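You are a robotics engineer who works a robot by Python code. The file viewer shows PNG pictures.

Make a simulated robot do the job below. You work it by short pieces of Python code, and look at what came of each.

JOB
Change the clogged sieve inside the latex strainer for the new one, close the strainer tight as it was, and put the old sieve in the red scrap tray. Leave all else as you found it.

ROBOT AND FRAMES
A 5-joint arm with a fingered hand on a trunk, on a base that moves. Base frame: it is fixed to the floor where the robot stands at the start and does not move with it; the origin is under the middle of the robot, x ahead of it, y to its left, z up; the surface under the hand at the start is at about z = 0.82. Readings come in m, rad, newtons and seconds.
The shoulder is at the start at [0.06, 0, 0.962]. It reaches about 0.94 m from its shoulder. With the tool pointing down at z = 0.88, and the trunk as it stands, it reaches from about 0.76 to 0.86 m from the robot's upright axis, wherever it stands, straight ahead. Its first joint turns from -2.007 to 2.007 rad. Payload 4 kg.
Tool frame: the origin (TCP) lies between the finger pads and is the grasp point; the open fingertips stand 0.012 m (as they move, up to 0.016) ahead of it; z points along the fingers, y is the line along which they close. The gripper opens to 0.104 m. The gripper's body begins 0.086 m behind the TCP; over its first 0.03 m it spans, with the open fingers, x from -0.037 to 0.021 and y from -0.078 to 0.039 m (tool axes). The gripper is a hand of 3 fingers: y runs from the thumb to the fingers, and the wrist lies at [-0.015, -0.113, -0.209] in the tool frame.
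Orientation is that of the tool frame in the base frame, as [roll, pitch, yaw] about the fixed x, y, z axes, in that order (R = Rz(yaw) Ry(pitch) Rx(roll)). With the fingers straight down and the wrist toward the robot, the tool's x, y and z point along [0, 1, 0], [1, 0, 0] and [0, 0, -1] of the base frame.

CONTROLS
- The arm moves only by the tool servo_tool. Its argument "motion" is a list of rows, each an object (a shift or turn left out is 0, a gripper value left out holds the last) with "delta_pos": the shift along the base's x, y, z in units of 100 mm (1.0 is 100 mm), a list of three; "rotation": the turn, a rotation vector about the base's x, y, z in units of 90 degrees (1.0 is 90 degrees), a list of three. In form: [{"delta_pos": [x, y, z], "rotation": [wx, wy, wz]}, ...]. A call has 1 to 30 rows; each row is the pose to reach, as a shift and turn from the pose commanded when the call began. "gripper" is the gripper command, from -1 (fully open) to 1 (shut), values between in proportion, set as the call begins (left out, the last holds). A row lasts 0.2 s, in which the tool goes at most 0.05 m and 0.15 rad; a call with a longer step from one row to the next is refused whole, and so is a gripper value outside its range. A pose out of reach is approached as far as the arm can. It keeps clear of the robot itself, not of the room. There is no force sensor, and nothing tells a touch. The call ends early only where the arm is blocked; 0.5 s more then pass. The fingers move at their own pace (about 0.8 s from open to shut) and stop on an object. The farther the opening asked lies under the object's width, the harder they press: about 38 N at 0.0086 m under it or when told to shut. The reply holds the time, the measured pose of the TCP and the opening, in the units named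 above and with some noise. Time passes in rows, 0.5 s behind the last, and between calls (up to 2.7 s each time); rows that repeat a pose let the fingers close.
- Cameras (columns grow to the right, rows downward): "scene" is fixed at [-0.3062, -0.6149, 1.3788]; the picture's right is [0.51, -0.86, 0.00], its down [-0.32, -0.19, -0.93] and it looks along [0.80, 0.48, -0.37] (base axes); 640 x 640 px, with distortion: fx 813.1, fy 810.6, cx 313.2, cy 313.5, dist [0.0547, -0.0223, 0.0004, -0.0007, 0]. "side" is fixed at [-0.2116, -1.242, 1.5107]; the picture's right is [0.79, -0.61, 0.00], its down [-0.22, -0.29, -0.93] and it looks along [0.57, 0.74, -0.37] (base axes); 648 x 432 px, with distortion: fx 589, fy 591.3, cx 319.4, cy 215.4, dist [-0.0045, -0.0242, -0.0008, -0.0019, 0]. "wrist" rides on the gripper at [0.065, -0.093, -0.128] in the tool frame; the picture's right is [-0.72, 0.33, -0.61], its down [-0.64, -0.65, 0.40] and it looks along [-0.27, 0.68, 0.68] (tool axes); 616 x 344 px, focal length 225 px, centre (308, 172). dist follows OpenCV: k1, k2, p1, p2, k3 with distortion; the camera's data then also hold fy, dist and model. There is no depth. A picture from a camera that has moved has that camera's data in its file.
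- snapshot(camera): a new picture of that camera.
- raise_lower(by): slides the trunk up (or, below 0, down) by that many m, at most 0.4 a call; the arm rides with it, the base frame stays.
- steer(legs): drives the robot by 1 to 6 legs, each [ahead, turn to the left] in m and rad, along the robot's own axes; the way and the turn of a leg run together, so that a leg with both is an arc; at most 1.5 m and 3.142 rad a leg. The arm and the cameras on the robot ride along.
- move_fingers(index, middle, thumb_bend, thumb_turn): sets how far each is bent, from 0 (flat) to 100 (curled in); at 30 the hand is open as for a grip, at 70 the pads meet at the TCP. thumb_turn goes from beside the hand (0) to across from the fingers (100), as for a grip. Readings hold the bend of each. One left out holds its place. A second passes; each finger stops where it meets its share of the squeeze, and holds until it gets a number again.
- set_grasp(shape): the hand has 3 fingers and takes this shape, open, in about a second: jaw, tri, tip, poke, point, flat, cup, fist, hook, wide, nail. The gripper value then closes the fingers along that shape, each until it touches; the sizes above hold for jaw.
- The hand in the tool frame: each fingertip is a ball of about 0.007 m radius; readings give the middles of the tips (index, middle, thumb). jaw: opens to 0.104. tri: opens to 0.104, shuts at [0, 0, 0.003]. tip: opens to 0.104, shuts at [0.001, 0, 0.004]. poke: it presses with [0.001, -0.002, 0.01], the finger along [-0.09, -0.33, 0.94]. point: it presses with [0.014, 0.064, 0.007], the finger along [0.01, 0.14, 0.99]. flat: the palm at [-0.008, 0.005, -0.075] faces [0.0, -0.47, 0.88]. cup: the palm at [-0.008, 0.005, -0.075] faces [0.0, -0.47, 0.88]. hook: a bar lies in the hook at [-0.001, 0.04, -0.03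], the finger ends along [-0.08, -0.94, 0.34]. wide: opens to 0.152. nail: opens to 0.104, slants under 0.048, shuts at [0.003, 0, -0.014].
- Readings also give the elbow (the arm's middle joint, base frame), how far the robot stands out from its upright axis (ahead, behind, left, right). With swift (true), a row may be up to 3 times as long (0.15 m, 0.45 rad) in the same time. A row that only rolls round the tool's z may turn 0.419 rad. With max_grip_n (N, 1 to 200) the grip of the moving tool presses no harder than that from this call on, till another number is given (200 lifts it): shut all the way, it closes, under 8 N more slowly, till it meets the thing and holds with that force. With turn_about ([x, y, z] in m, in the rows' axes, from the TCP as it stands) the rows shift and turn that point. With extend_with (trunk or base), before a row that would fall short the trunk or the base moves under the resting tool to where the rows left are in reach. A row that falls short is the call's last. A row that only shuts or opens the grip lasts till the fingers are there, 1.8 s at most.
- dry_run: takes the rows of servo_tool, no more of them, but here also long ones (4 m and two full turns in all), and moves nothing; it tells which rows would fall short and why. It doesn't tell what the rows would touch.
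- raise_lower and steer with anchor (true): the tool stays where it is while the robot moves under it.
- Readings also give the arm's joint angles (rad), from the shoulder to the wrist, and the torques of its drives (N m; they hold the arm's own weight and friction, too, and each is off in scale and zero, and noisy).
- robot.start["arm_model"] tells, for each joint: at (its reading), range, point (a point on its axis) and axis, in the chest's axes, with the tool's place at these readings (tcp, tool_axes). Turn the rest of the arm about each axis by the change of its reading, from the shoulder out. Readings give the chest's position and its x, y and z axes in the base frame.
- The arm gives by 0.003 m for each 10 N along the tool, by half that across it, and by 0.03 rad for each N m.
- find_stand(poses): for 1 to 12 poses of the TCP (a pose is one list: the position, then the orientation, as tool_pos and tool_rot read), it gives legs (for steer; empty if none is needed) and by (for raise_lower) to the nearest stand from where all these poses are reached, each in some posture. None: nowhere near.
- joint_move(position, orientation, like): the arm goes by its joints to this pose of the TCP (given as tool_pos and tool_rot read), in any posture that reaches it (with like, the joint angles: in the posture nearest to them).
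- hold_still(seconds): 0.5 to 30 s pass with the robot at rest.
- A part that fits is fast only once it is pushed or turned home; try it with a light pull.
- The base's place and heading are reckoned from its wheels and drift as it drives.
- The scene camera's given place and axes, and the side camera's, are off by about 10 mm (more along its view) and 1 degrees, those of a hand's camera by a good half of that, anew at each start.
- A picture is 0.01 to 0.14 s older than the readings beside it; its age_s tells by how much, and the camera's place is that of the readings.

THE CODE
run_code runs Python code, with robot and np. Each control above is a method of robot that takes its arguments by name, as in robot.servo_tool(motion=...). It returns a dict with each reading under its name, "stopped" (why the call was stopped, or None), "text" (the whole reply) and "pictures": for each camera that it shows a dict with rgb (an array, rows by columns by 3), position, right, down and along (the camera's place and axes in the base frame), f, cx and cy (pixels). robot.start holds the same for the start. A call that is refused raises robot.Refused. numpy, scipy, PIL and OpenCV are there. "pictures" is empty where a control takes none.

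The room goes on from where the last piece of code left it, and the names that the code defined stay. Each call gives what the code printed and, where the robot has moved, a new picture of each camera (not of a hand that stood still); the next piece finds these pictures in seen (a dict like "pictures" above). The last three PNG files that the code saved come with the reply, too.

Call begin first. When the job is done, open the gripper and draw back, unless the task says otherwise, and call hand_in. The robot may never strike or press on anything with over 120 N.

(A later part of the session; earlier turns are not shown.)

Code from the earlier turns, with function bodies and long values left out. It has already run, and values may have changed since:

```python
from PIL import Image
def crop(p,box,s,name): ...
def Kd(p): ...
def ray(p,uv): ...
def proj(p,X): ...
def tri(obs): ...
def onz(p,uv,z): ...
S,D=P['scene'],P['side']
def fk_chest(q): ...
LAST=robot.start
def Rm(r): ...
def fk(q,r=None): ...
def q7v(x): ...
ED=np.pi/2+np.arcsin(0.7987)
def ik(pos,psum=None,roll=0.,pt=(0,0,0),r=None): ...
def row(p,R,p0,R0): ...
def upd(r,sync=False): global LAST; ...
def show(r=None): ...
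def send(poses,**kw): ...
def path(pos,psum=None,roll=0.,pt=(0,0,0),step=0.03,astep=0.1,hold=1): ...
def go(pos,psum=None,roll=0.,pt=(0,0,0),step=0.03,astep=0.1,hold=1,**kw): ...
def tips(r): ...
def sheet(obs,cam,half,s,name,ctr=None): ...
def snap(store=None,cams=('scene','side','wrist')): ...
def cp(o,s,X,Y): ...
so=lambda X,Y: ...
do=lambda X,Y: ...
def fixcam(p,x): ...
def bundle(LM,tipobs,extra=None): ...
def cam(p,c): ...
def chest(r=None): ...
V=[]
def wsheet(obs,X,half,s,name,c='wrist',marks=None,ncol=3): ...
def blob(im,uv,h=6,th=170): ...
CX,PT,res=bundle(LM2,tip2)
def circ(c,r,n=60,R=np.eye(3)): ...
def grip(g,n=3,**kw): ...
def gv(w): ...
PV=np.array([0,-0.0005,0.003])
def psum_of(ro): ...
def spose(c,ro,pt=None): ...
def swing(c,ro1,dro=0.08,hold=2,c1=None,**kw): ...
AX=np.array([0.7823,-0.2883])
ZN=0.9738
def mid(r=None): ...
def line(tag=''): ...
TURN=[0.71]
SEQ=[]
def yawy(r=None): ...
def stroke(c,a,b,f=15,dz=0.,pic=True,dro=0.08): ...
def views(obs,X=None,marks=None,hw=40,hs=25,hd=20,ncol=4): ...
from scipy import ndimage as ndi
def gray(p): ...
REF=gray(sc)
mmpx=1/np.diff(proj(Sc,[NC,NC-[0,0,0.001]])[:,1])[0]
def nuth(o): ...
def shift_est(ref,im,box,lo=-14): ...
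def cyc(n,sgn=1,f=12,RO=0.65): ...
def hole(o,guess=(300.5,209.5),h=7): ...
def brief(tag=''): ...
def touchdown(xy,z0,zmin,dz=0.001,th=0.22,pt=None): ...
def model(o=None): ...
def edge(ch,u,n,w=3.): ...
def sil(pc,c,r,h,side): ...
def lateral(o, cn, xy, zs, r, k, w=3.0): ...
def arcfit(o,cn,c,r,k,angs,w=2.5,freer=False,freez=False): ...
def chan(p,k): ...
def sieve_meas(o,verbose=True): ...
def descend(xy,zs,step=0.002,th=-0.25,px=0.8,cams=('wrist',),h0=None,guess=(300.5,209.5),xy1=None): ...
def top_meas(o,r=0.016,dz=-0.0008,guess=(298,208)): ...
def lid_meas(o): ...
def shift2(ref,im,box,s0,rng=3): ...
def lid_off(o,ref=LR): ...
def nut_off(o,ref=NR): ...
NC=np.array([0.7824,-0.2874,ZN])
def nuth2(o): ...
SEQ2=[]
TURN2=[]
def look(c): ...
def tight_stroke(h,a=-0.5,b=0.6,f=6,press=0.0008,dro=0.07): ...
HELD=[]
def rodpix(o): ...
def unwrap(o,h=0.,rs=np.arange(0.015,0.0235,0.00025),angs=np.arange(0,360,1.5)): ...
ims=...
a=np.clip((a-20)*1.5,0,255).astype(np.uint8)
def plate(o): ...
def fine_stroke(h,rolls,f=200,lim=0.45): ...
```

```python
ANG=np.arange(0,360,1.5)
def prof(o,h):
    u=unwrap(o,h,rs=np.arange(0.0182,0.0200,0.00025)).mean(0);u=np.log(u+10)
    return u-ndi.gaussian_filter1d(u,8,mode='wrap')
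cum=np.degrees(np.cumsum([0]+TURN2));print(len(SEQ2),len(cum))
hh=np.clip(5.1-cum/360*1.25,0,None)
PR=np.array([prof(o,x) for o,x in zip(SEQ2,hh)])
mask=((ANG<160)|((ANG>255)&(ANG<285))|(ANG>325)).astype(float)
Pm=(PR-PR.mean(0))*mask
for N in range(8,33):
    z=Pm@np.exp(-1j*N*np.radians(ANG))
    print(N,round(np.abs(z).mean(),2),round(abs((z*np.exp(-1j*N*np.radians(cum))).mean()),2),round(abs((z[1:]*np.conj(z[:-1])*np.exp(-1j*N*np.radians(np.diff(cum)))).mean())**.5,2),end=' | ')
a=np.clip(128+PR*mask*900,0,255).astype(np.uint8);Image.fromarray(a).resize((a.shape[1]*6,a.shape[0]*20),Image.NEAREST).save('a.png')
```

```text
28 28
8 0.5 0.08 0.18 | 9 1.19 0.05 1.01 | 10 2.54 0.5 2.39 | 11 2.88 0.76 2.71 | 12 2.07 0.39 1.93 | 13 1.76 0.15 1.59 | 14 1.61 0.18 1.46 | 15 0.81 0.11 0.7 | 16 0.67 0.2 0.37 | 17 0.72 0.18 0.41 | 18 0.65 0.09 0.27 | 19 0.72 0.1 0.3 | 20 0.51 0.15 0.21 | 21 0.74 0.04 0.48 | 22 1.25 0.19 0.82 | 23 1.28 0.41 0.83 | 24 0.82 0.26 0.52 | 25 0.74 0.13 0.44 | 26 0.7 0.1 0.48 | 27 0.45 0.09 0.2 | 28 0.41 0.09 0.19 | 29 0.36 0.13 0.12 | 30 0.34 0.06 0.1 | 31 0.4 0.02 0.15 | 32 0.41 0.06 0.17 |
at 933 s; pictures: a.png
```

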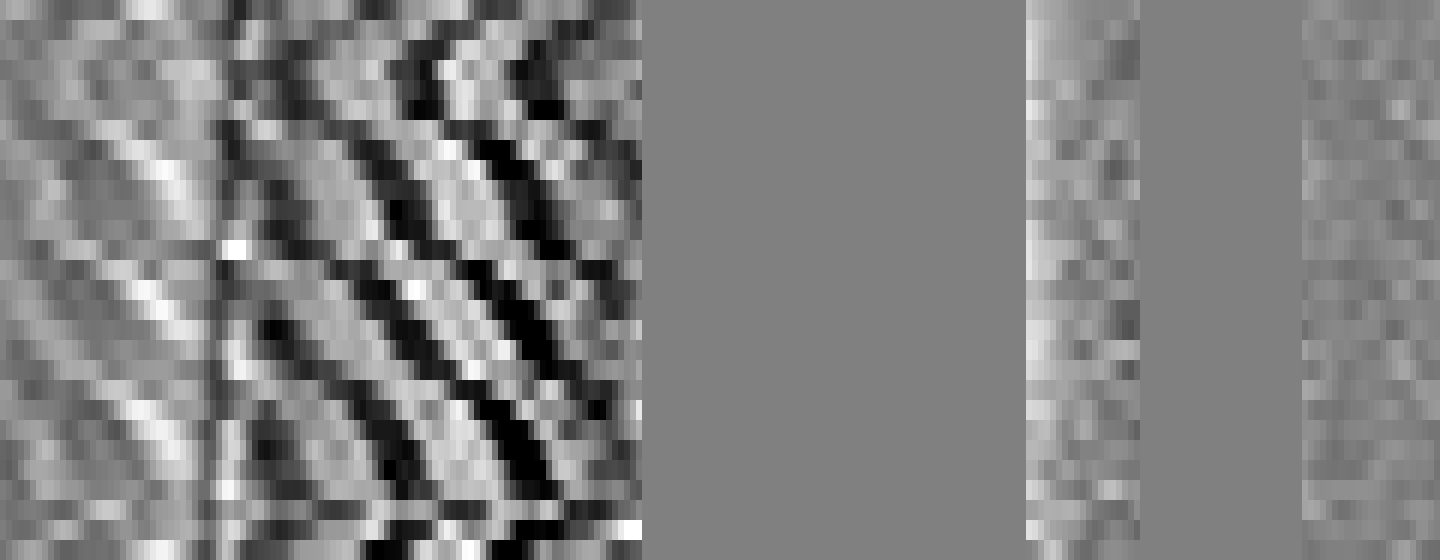

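```python
win=np.clip(1-np.abs(ANG-112)/48,0,1)**0.7
PM0=PR[4:24].mean(0)
def phase(o,h=0.):
    z=((prof(o,h)-PM0)*win)@np.exp(1j*12*np.radians(ANG));return np.degrees(np.angle(z))/12%30,abs(z)
ph=np.array([phase(o,x)[0] for o,x in zip(SEQ2,hh)])
cmdd=np.diff(cum);d=-np.diff(ph);act=cmdd+((d-cmdd+15)%30-15)
print('on',ph.round(1));print(cmdd.round(0));print(act.round(1),act.sum())
cu=np.degrees(np.cumsum(TURN));print(len(SEQ),len(cu))
ph1=np.array([phase(o,x)[0] for o,x in zip(SEQ,cu/360*1.25)]);c1=np.diff(cu);a1=c1+((np.diff(ph1)-c1+15)%30-15)
print('off',ph1.round(1));print(c1.round(0));print(a1.round(1),a1.sum())
```

```text
on [16.2  8.2  3.2 29.   0.4  2.1 10.7 16.3 19.9 25.1 28.  29.   4.3 11.6 16.  20.5 27.1  0.7  4.2 11.3 15.1 19.7 23.5 25.2 29.2  9.4 30.  20.8]
[38. 39. 38. 58. 58. 58. 58. 58. 58. 58. 58. 58. 58. 58. 58. 58. 58. 58. 58. 58. 58. 58. 58. 58. 43. 43. 43.]
[38.  35.1 34.1 58.6 58.3 51.4 54.4 56.4 54.8 57.  59.1 54.6 52.8 55.5 55.5 53.4 56.4 56.5 52.8 56.2 55.5 56.2 58.3 56.  49.8 39.4 39.2] 1405.4345115172914
26 26
off [14.6 12.5  9.   8.1  5.4  5.8 24.3 15.6 11.3  9.1  9.5 10.6 11.5 10.4  9.7 10.  11.3 10.8 12.5 11.6 11.2 11.  12.8 12.1 12.6 15.2]
[57. 57. 58. 57. 57. 57. 57. 57. 57. 60. 62. 62. 62. 62. 61. 62. 61. 62. 62. 62. 62. 61. 62. 62. 62.]
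[57.9 56.5 59.1 57.3 60.4 48.4 51.3 55.7 57.9 60.4 61.1 60.9 58.9 59.3 60.3 61.3 59.5 61.7 59.1 59.7 59.8 61.7 59.4 60.5 62.6] 1470.5505559101882
at 933 s; pictures: none, as the robot has not moved
```

```python
ACT=[1405.4];PH=[ph[-1]]
def short_stroke(a,b,f,n=2):
    c=NC+[0,0,0.0001]
    swing(c,a,dro=0.11,hold=2);grip(1,5,max_grip_n=7);grip(1,2,max_grip_n=f);y0=yawy();line('shut')
    for ro in np.linspace(a,b,n+1)[1:]:
        swing(c,ro,dro=0.04,hold=1);line()
        T=np.array(LAST['fingertips'])
        if LAST['stopped'] or np.abs(T[[0,2],0]).max()>0.008 or abs(LAST['joint torques'][0]-1.5)>6: print('limit');break
    cm=np.degrees(y0-yawy())
    grip(gv(0.052),2);h=look(c);p,amp=phase(SEQ2[-1]);d=(PH[-1]-p+3)%30-3;PH.append(p);ACT.append(ACT[-1]+d)
    print('cmd %.1f followed %.1f total %.0f phase %.1f amp %.1f'%(cm,d,ACT[-1],p,amp),'h',h,'plate',plate(SEQ2[-1]));return d
for k in range(4):
    d=short_stroke(-0.22,0.22,14)
    if d<8: break
```

```text
shut roll -0.220/-0.213 yaw -0.312 op 0.0317 mid [-2.7 -0.1 -0.4] tips [[-1.0, 22.0, 3.4], [-0.3, -23.6, 4.0]] tau [  1.56 -18.9   -5.87  -0.01   0.22]
 roll 0.000/0.000 yaw -0.494 op 0.0312 mid [-2.   1.3 -0.4] tips [[1.3, 22.3, 4.0], [-0.8, -24.1, 3.0]] tau [  2.05 -19.18  -5.32  -0.12   0.19]
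 roll 0.220/0.218 yaw -0.679 op 0.0312 mid [-1.2  1.3 -0.6] tips [[1.3, 22.3, 4.0], [-0.8, -24.1, 3.0]] tau [  0.54 -18.45  -6.16   0.07   0.27]
cmd 21.1 followed 12.7 total 1418 phase 8.1 amp 2.2 h 0.25 plate [array([-0.24,  0.1 ]), array([-0.36,  0.08])]
shut roll -0.220/-0.215 yaw -0.309 op 0.0304 mid [-2.5  0.  -1.2] tips [[-0.1, 21.7, 4.3], [-1.9, -23.9, 3.5]] tau [  1.21 -19.66  -6.94  -0.52   0.15]
 roll 0.000/0.002 yaw -0.494 op 0.0304 mid [-1.8  1.8 -0.9] tips [[0.9, 21.8, 3.6], [-0.2, -24.5, 3.5]] tau [  4.05 -18.97  -7.17  -0.41   0.18]
 roll 0.220/0.220 yaw -0.678 op 0.0304 mid [ 0.9  2.3 -0. ] tips [[0.9, 21.8, 3.6], [-0.6, -23.1, 3.3]] tau [  2.51 -19.07  -7.39  -0.56   0.22]
cmd 21.2 followed 16.1 total 1434 phase 22.0 amp 1.0 h 0.13 plate [array([-0.23,  0.1 ]), array([-0.34,  0.09])]
shut roll -0.220/-0.215 yaw -0.313 op 0.0302 mid [-1.5  1.3  0.4] tips [[-0.3, 22.1, 3.8], [0.3, -23.7, 3.2]] tau [  0.89 -18.36  -5.63  -0.05   0.11]
 roll 0.000/-0.007 yaw -0.488 op 0.0296 mid [-0.4  0.3  0.9] tips [[-0.3, 22.1, 3.8], [-1.6, -23.7, 2.7]] tau [  2.46 -18.1   -5.42   0.26   0.26]
 roll 0.220/0.220 yaw -0.680 op 0.0292 mid [-2.2  1.1 -0.3] tips [[-0.3, 22.1, 3.8], [-1.3, -24.5, 3.4]] tau [  1.07 -17.49  -5.9    0.11   0.25]
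cmd 21.0 followed 12.6 total 1447 phase 9.3 amp 2.1 h 0.13 plate [array([-0.25,  0.1 ]), array([-0.36,  0.1 ])]
shut roll -0.220/-0.215 yaw -0.310 op 0.0318 mid [-2.   1.9  0.7] tips [[0.3, 22.6, 3.4], [-0.2, -23.9, 2.8]] tau [  2.3  -19.1   -6.54  -0.5    0.08]
 roll 0.000/0.003 yaw -0.497 op 0.0325 mid [-0.9 -1.3 -0.4] tips [[0.4, 23.2, 4.1], [-2.3, -22.9, 2.6]] tau [  2.37 -18.25  -5.61  -0.08   0.16]
 roll 0.220/0.222 yaw -0.681 op 0.0329 mid [ 0.9  0.2 -1. ] tips [[1.9, 23.6, 4.8], [-0.9, -22.5, 3.1]] tau [  1.56 -18.65  -5.95  -0.12   0.36]
cmd 21.3 followed 2.6 total 1450 phase 6.7 amp 2.2 h 0.06 plate [array([-0.25,  0.1 ]), array([-0.36,  0.1 ])]
at 976 s; pictures: scene, wrist, side
```

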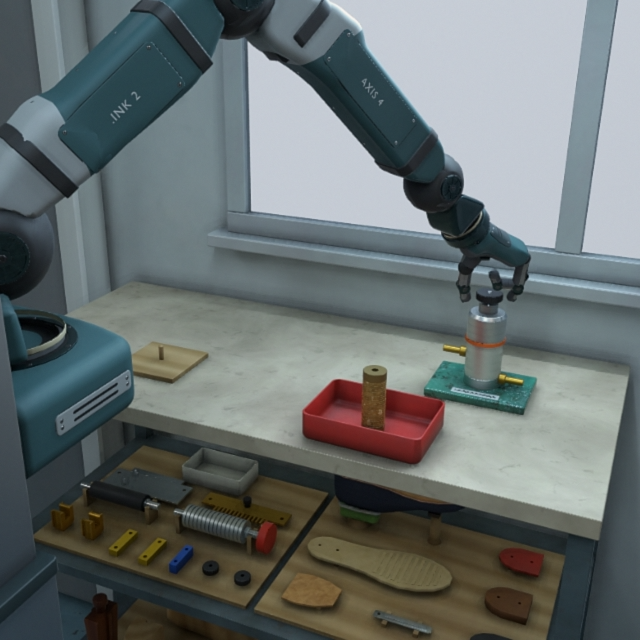

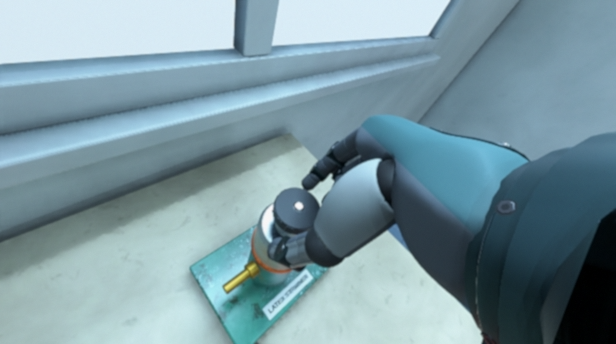

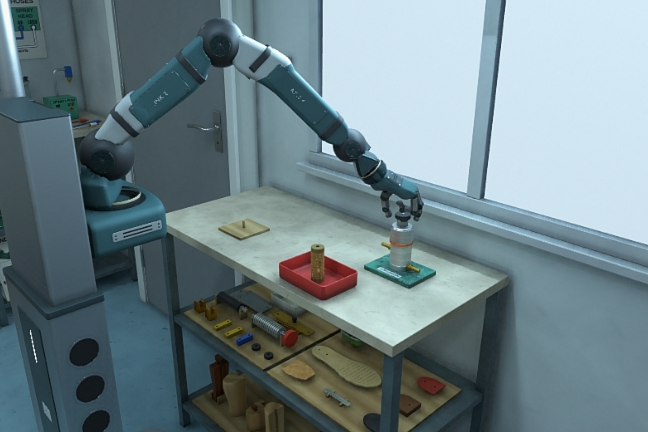

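```python
def short_stroke(a,b,f,n=2):
    c=NC+[0,0,0.0001]
    swing(c,a,dro=0.11,hold=2);grip(1,5,max_grip_n=7);grip(1,2,max_grip_n=min(f,18));grip(1,2,max_grip_n=f);y0=yawy();line('shut')
    for ro in np.linspace(a,b,n+1)[1:]:
        swing(c,ro,dro=0.04,hold=1);line()
        T=np.array(LAST['fingertips'])
        if LAST['stopped'] or np.abs(T[[0,2],0]).max()>0.009 or abs(LAST['joint torques'][0]-1.5)>7: print('limit');break
    cm=np.degrees(y0-yawy())
    grip(gv(0.052),2);h=look(c);p,amp=phase(SEQ2[-1]);d=(PH[-1]-p+3)%30-3;PH.append(p);ACT.append(ACT[-1]+d)
    print('cmd %.1f followed %.1f total %.0f phase %.1f amp %.1f'%(cm,d,ACT[-1],p,amp),'h',h,'plate',plate(SEQ2[-1]));return d
for k in range(2):
    d=short_stroke(-0.27,0.3,200,4)
```

```text
shut roll -0.270/-0.267 yaw -0.266 op 0.0255 mid [-1.8  0.9  0. ] tips [[-0.6, 21.2, 4.3], [-0.7, -23.6, 3.2]] tau [  1.3  -18.9   -7.74  -0.41   0.2 ]
 roll -0.128/-0.133 yaw -0.381 op 0.0255 mid [-1.7  1.6  0.4] tips [[1.0, 21.3, 3.9], [-2.6, -23.6, 2.4]] tau [  0.51 -19.08  -6.58  -0.25   0.27]
 roll 0.015/0.014 yaw -0.506 op 0.0246 mid [-1.1  1.  -0.1] tips [[0.0, 21.7, 3.8], [-1.7, -22.8, 3.5]] tau [ -1.22 -19.15  -5.82  -0.21   0.55]
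 roll 0.158/0.152 yaw -0.623 op 0.0246 mid [-1.6  1.2  0.8] tips [[0.0, 21.7, 3.8], [-1.7, -22.8, 3.5]] tau [  0.41 -18.16  -6.76  -0.4    0.5 ]
 roll 0.300/0.297 yaw -0.742 op 0.0256 mid [-1.5  1.7  0.7] tips [[0.0, 21.7, 3.8], [-1.7, -22.8, 3.5]] tau [ -0.75 -18.69  -6.13  -0.15   0.53]
cmd 27.3 followed 25.3 total 1475 phase 11.4 amp 2.0 h 0.0 plate [array([-0.25,  0.11]), array([-0.38,  0.1 ])]
shut roll -0.270/-0.271 yaw -0.262 op 0.0278 mid [-2.6  0.6  1.3] tips [[-0.5, 21.5, 2.3], [-0.7, -23.3, 2.2]] tau [  1.49 -20.21  -8.86  -1.01   0.24]
 roll -0.128/-0.126 yaw -0.385 op 0.0275 mid [-0.2  3.3  0.9] tips [[1.3, 22.0, 2.4], [0.6, -22.8, 2.4]] tau [  3.71 -21.46  -9.62  -1.46   0.32]
 roll 0.015/0.014 yaw -0.502 op 0.0273 mid [0.4 3.7 1.3] tips [[1.3, 22.0, 2.4], [-2.3, -21.7, 1.5]] tau [  5.26 -20.25  -9.07  -0.87   0.27]
 roll 0.158/0.154 yaw -0.621 op 0.0274 mid [0.9 4.2 1.2] tips [[1.3, 22.0, 2.4], [-0.9, -22.0, 1.8]] tau [  5.07 -19.9   -8.89  -0.78   0.33]
 roll 0.300/0.295 yaw -0.739 op 0.0273 mid [2.3 3.4 0.6] tips [[1.3, 22.0, 2.4], [1.0, -22.2, 1.3]] tau [  5.53 -19.48  -8.34  -0.56   0.27]
cmd 27.4 followed 12.4 total 1487 phase 29.0 amp 1.1 h -0.13 plate [array([-0.24,  0.1 ]), array([-0.37,  0.11])]
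at 1004 s; pictures: scene, wrist, side
```

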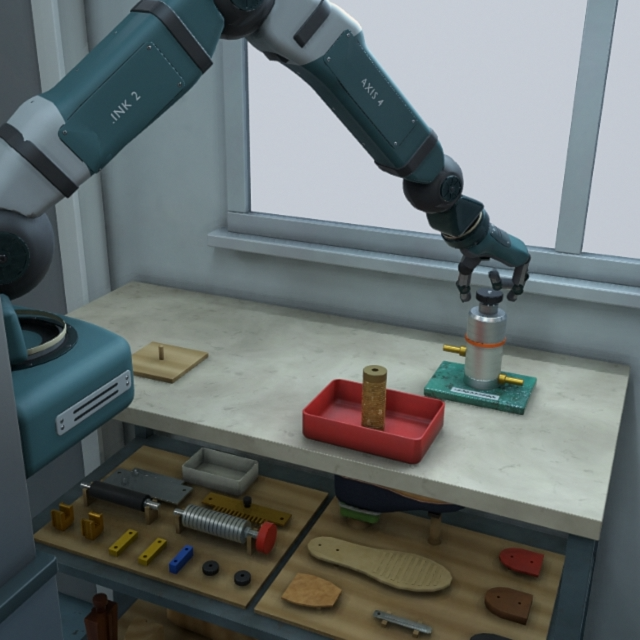

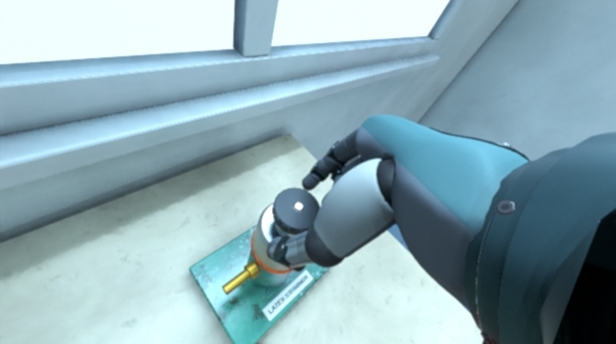

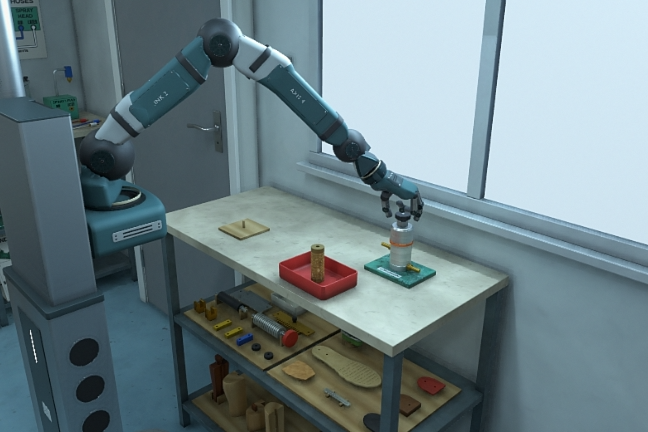

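```python
NC=np.array([0.7822,-0.2868,ZN])
d=short_stroke(-0.22,0.25,200,4)
PR2=np.array([prof(o,0)-PM0 for o in SEQ2[27:]])
a=np.clip(128+PR2[:,40:110]*900,0,255).astype(np.uint8);Image.fromarray(a).resize((a.shape[1]*14,a.shape[0]*40),Image.NEAREST).save('a.png')
```

```text
shut roll -0.220/-0.218 yaw -0.307 op 0.0256 mid [-2.1  0.6  0.6] tips [[-1.1, 22.4, 3.9], [-0.3, -22.8, 3.4]] tau [  1.18 -19.38  -6.74  -0.52   0.2 ]
 roll -0.103/-0.101 yaw -0.406 op 0.0256 mid [-2.   1.3  1.1] tips [[0.1, 22.3, 3.3], [-1.7, -22.9, 3.3]] tau [  3.23 -20.78  -7.93  -0.86   0.1 ]
 roll 0.015/0.010 yaw -0.502 op 0.0256 mid [-2.2  0.5  1.7] tips [[0.7, 21.6, 3.5], [-4.6, -22.2, 1.9]] tau [  3.88 -20.19  -8.74  -1.04   0.24]
 roll 0.132/0.126 yaw -0.598 op 0.0255 mid [-1.6  0.   1.7] tips [[0.7, 21.6, 3.5], [-4.6, -22.2, 1.9]] tau [  3.47 -20.51  -8.4   -0.67   0.43]
 roll 0.250/0.244 yaw -0.698 op 0.0255 mid [-0.9  1.1  1.3] tips [[0.7, 21.6, 3.5], [-2.4, -22.1, 2.9]] tau [  0.66 -20.4   -7.19  -0.69   0.63]
cmd 22.4 followed 14.2 total 1501 phase 14.8 amp 2.2 h -0.13 plate [array([-0.24,  0.1 ]), array([-0.37,  0.12])]
at 1017 s; pictures: scene, wrist, side, a.png
```

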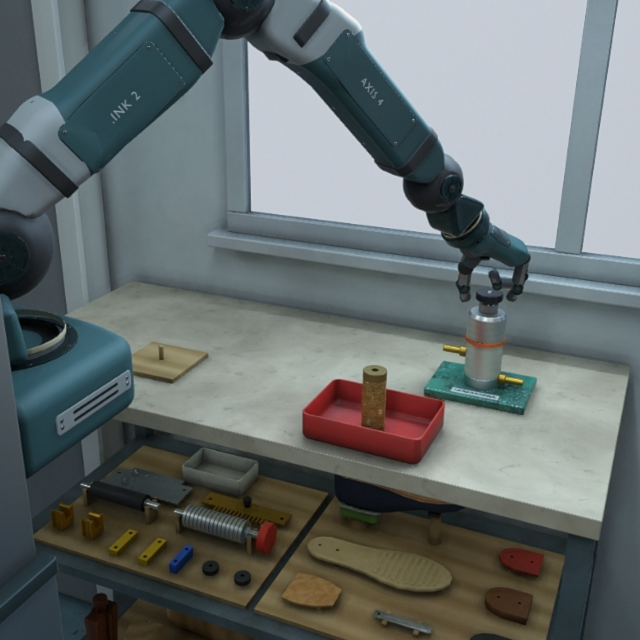

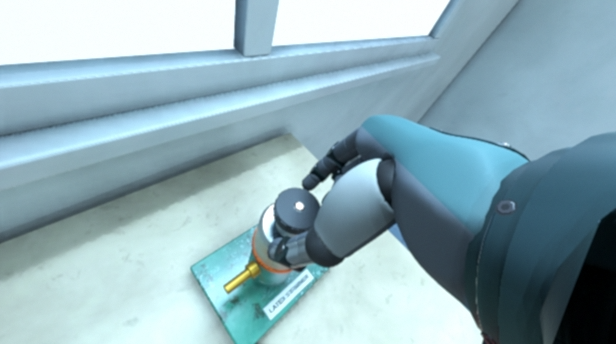

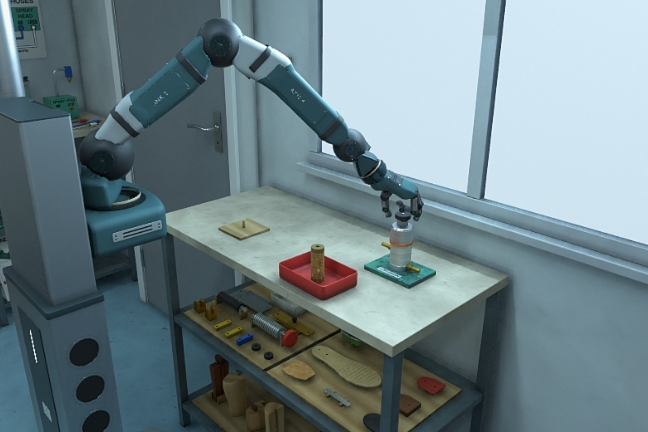

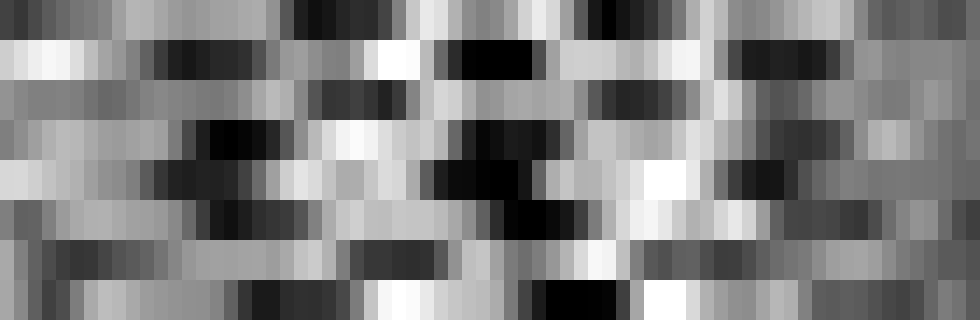

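```python
c=NC+[0,0,0.0]
swing(c,0.,dro=0.11,hold=0);go(c+[0,0,0.06],pt=PV,step=0.012)
upd(robot.set_grasp(shape='jaw'));grip(-1,3,max_grip_n=200)
VE=[]
for pos,ps,ro in [((0.778,-0.29,1.04),ED,0),((0.72,-0.33,1.02),ED,0),((0.77,-0.36,1.02),ED,0),((0.778,-0.29,1.04),ED-0.1,0.6),((0.778,-0.29,1.04),ED-0.1,-0.6),((0.778,-0.29,1.04),ED,0)]:
    go(pos,ps,ro,hold=3);snap(VE)
import io,contextlib
with contextlib.redirect_stdout(io.StringIO()):
    wsheet([V[1],V[2],V[4],VE[1],VE[2],VE[4]],PT['nut']-[0,0,0.005],32,8,'a.png')
g0=np.mean([gray(V[i]['scene']) for i in (0,3,4)],0);g1=np.mean([gray(VE[i]['scene']) for i in (0,3,4)],0)
for n,b in [('nut top/rim',(478,294,502,302)),('nut whole',(474,288,505,306)),('rod tip',(486,288,494,295)),('lid shoulder',(467,308,509,324)),('gasket',(463,334,509,350)),('spouts L',(441,342,466,357)),('spout R',(499,372,526,387))]:
    s,e=shift2(g0,g1,b,(0,0));print(n,s.round(3),round(e,2),'mm down',round(s[1]*mmpx,2))
crop(np.hstack([np.mean([X[i]['scene']['rgb'][280:360,455:520].astype(float) for i in (0,3,4)],0).astype(np.uint8) for X in (V,VE)]),(0,0,130,80),11,'b.png')
```

```text
nut top/rim [-0.269  0.184] 0.09 mm down 0.29
nut whole [-0.262  0.155] 0.15 mm down 0.24
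rod tip [-0.36   0.225] 0.11 mm down 0.35
lid shoulder [-0.247  0.297] 0.09 mm down 0.47
gasket [-0.303  0.256] 0.2 mm down 0.4
spouts L [-0.254  0.091] 0.04 mm down 0.14
spout R [-0.269  0.119] 0.05 mm down 0.19
at 1033 s; pictures: scene, wrist, side, a.png, b.png
```

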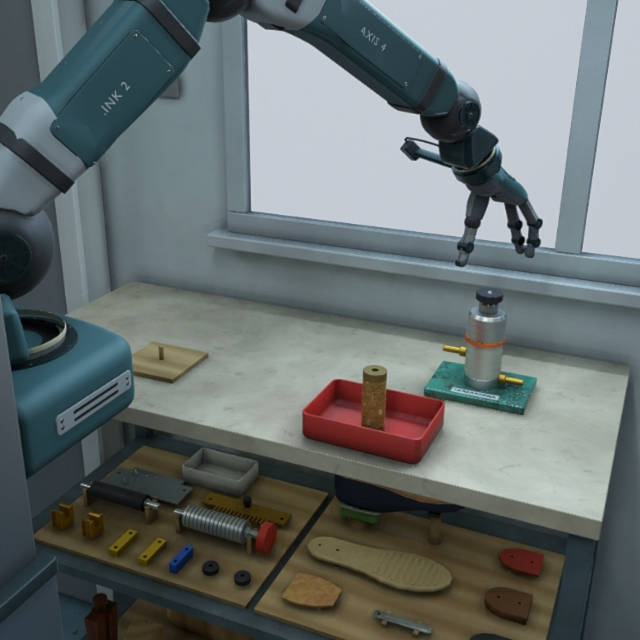

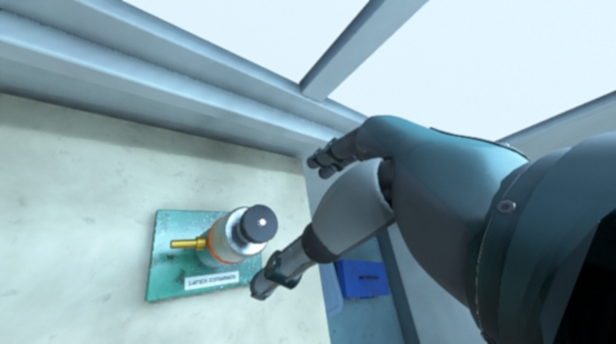

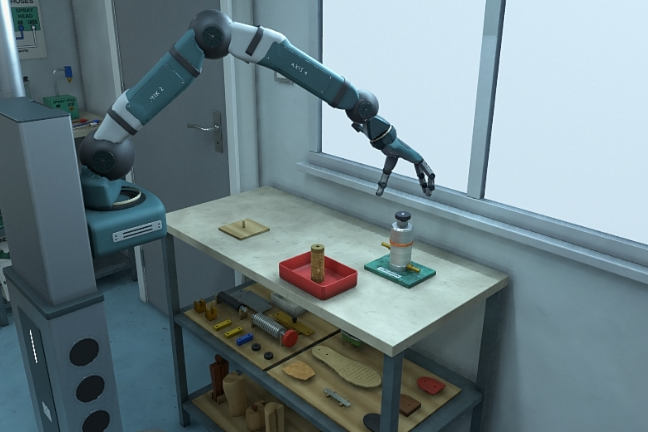

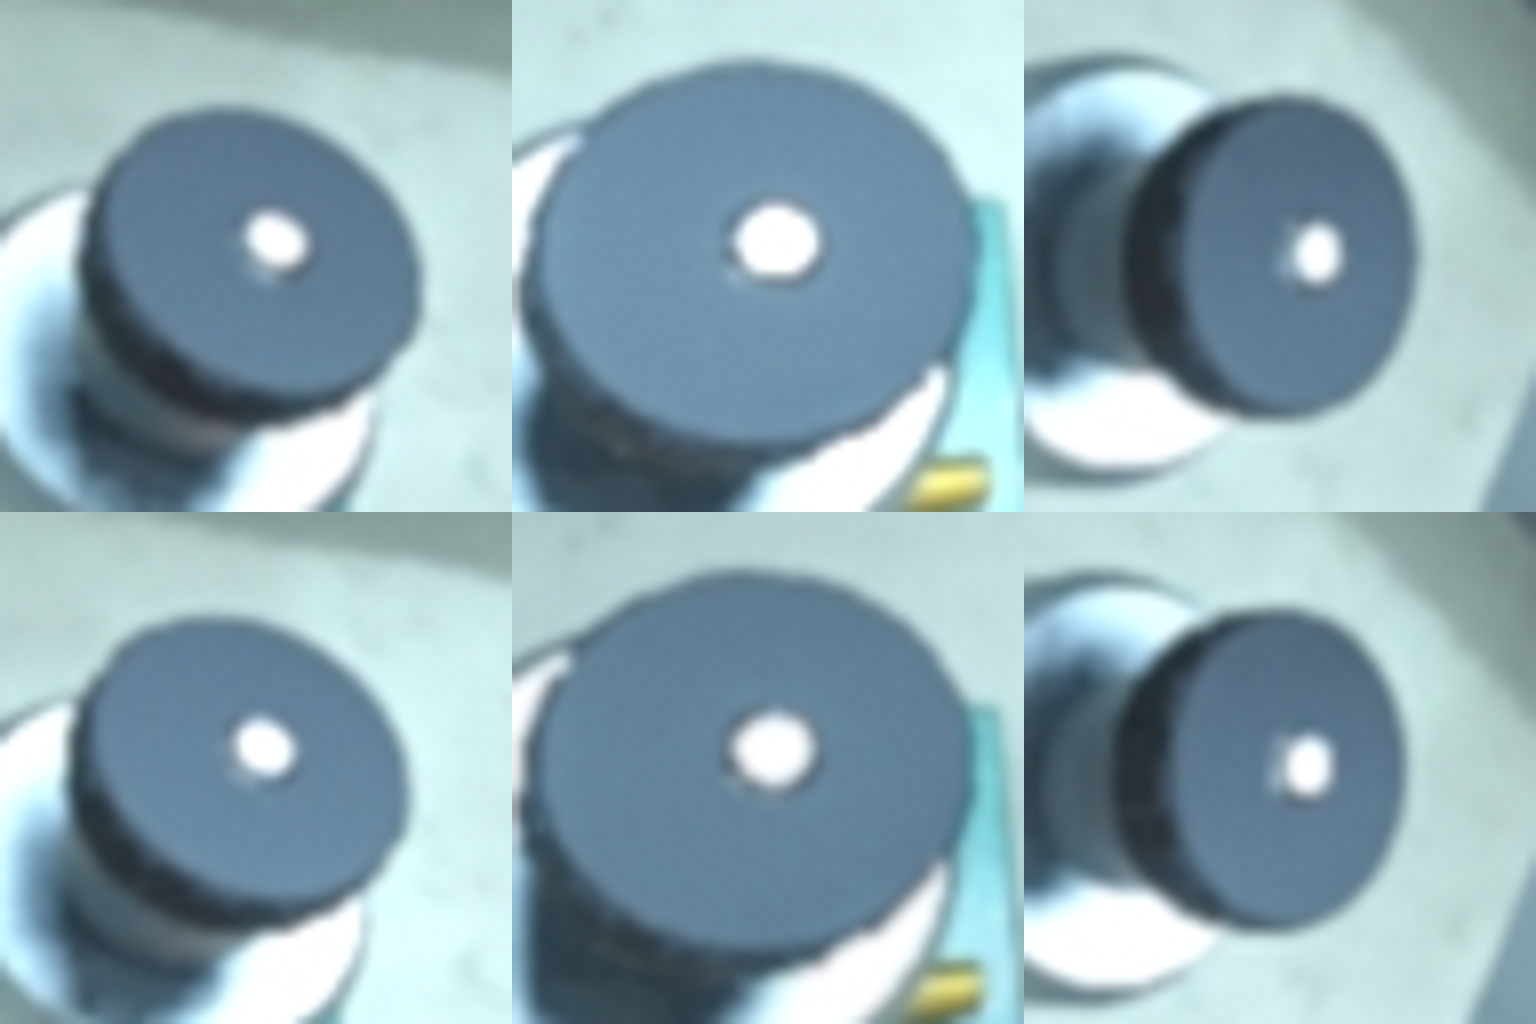

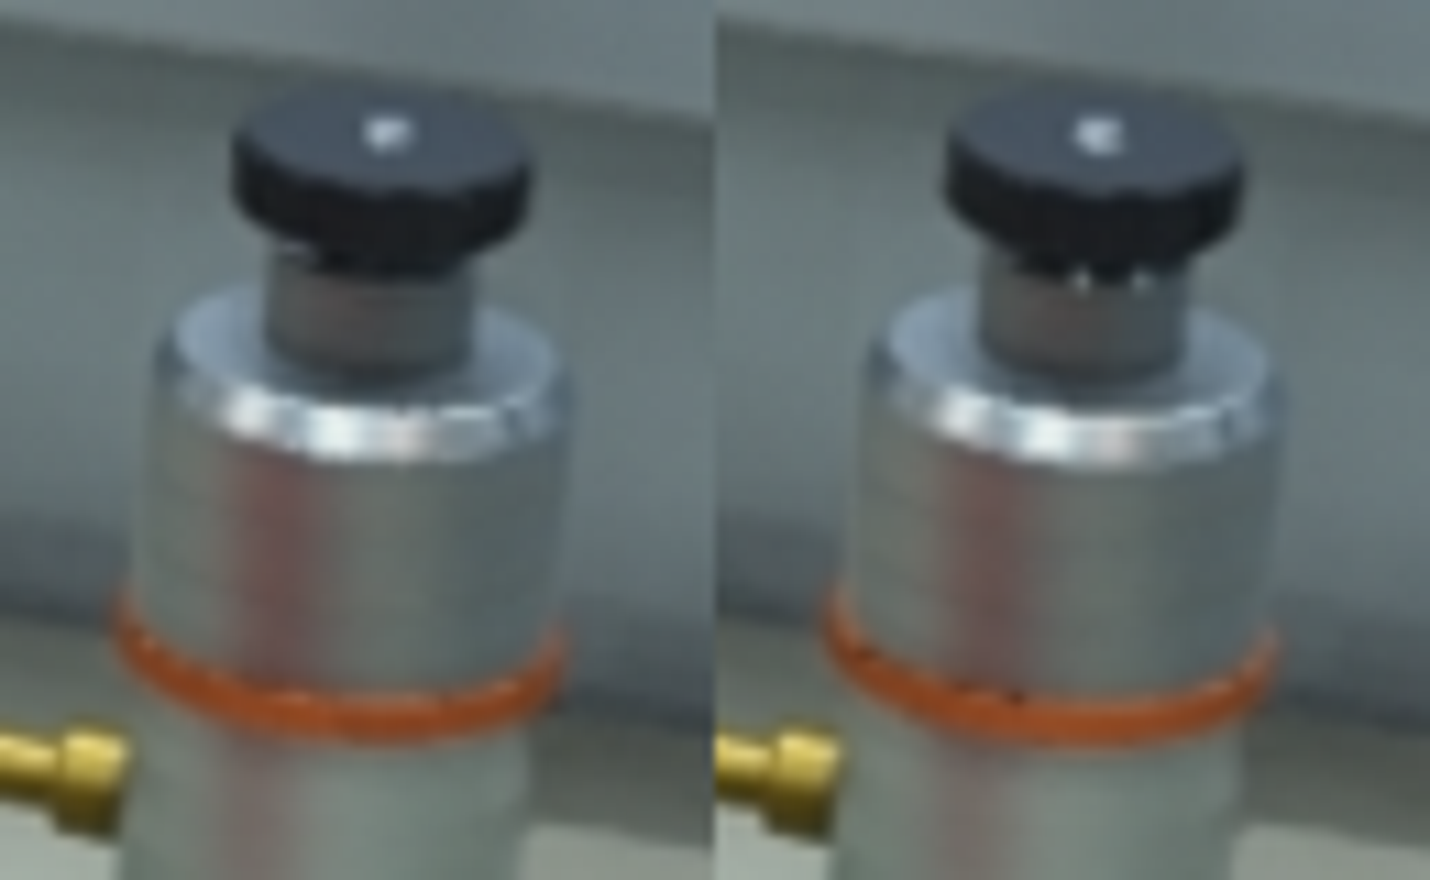

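```python
go((0.74,-0.27,1.12));go((0.6,-0.05,1.16),hold=2);upd(robot.hold_still(seconds=3));show();o=snap()
g0=gray(S);g1=gray(o['scene'])
for n,b in [('tray L',(298,400,335,445)),('tray R',(405,392,450,466)),('board',(170,345,212,385)),('plate',(505,372,542,416)),('shelf',(170,490,300,590))]:
    print(n,shift2(g0,g1,b,(0,0))[0].round(2))
crop(np.vstack([S['rgb'][270:480,100:560],o['scene']['rgb'][270:480,100:560]]),(0,0,460,420),3,'a.png')
```

```text
t 1039.8 stop None pos [0.599, -0.0498, 1.1604] rot [3.139, -0.003, 1.364] open 0.1031 bend [31.0, 30.0, 33.0, 97.0] 
   q [0.305, -0.173, 0.0, 2.229, 0.0, 0.438, 0.007] tau [1.13, -6.13, 0.58, -7.87, -0.01, -0.55, 0.23] chest [0.1216, 0.0127, 1.1616] 
   err [-0.001   0.0002  0.0004] [ 0.0022 -0.0032 -0.006 ]
tray L [0. 0.]
tray R [-0.02  0.08]
board [0.04 0.11]
plate [-0.28  0.13]
shelf [-0.    0.03]
at 1040 s; pictures: scene, wrist, side, a.png
```

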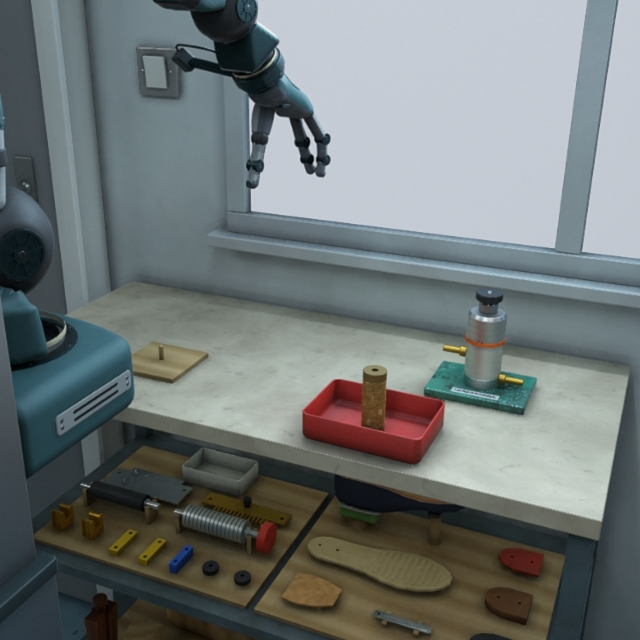

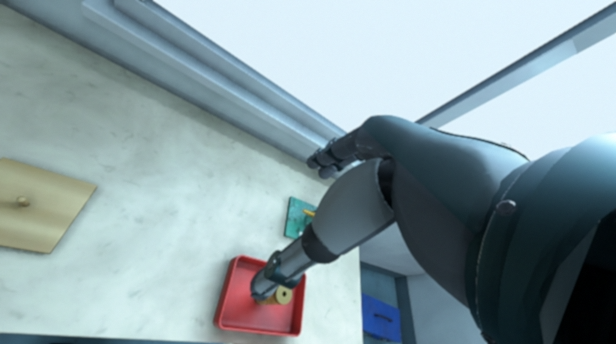

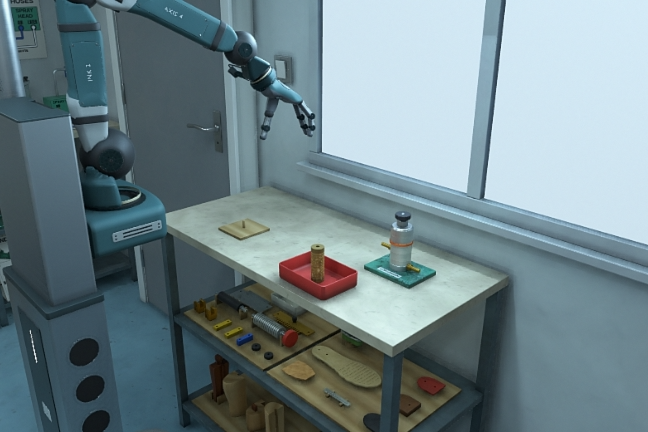

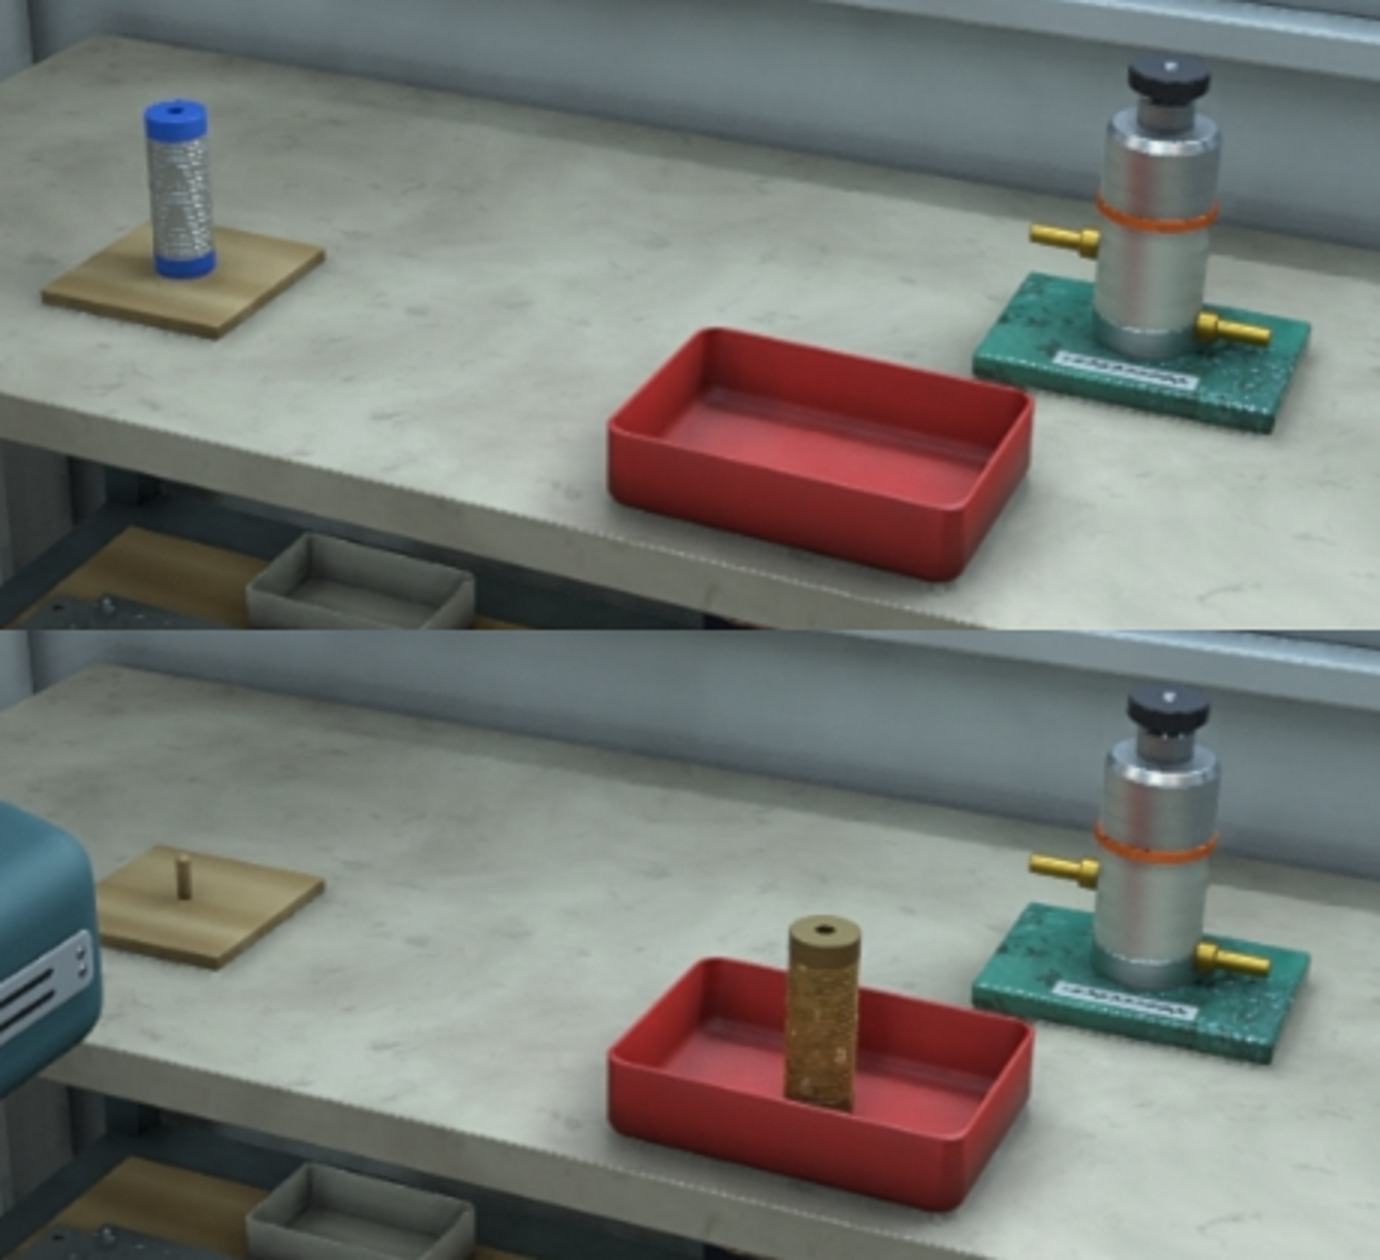

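Request:
hand_in()

```text
Handed in.
```

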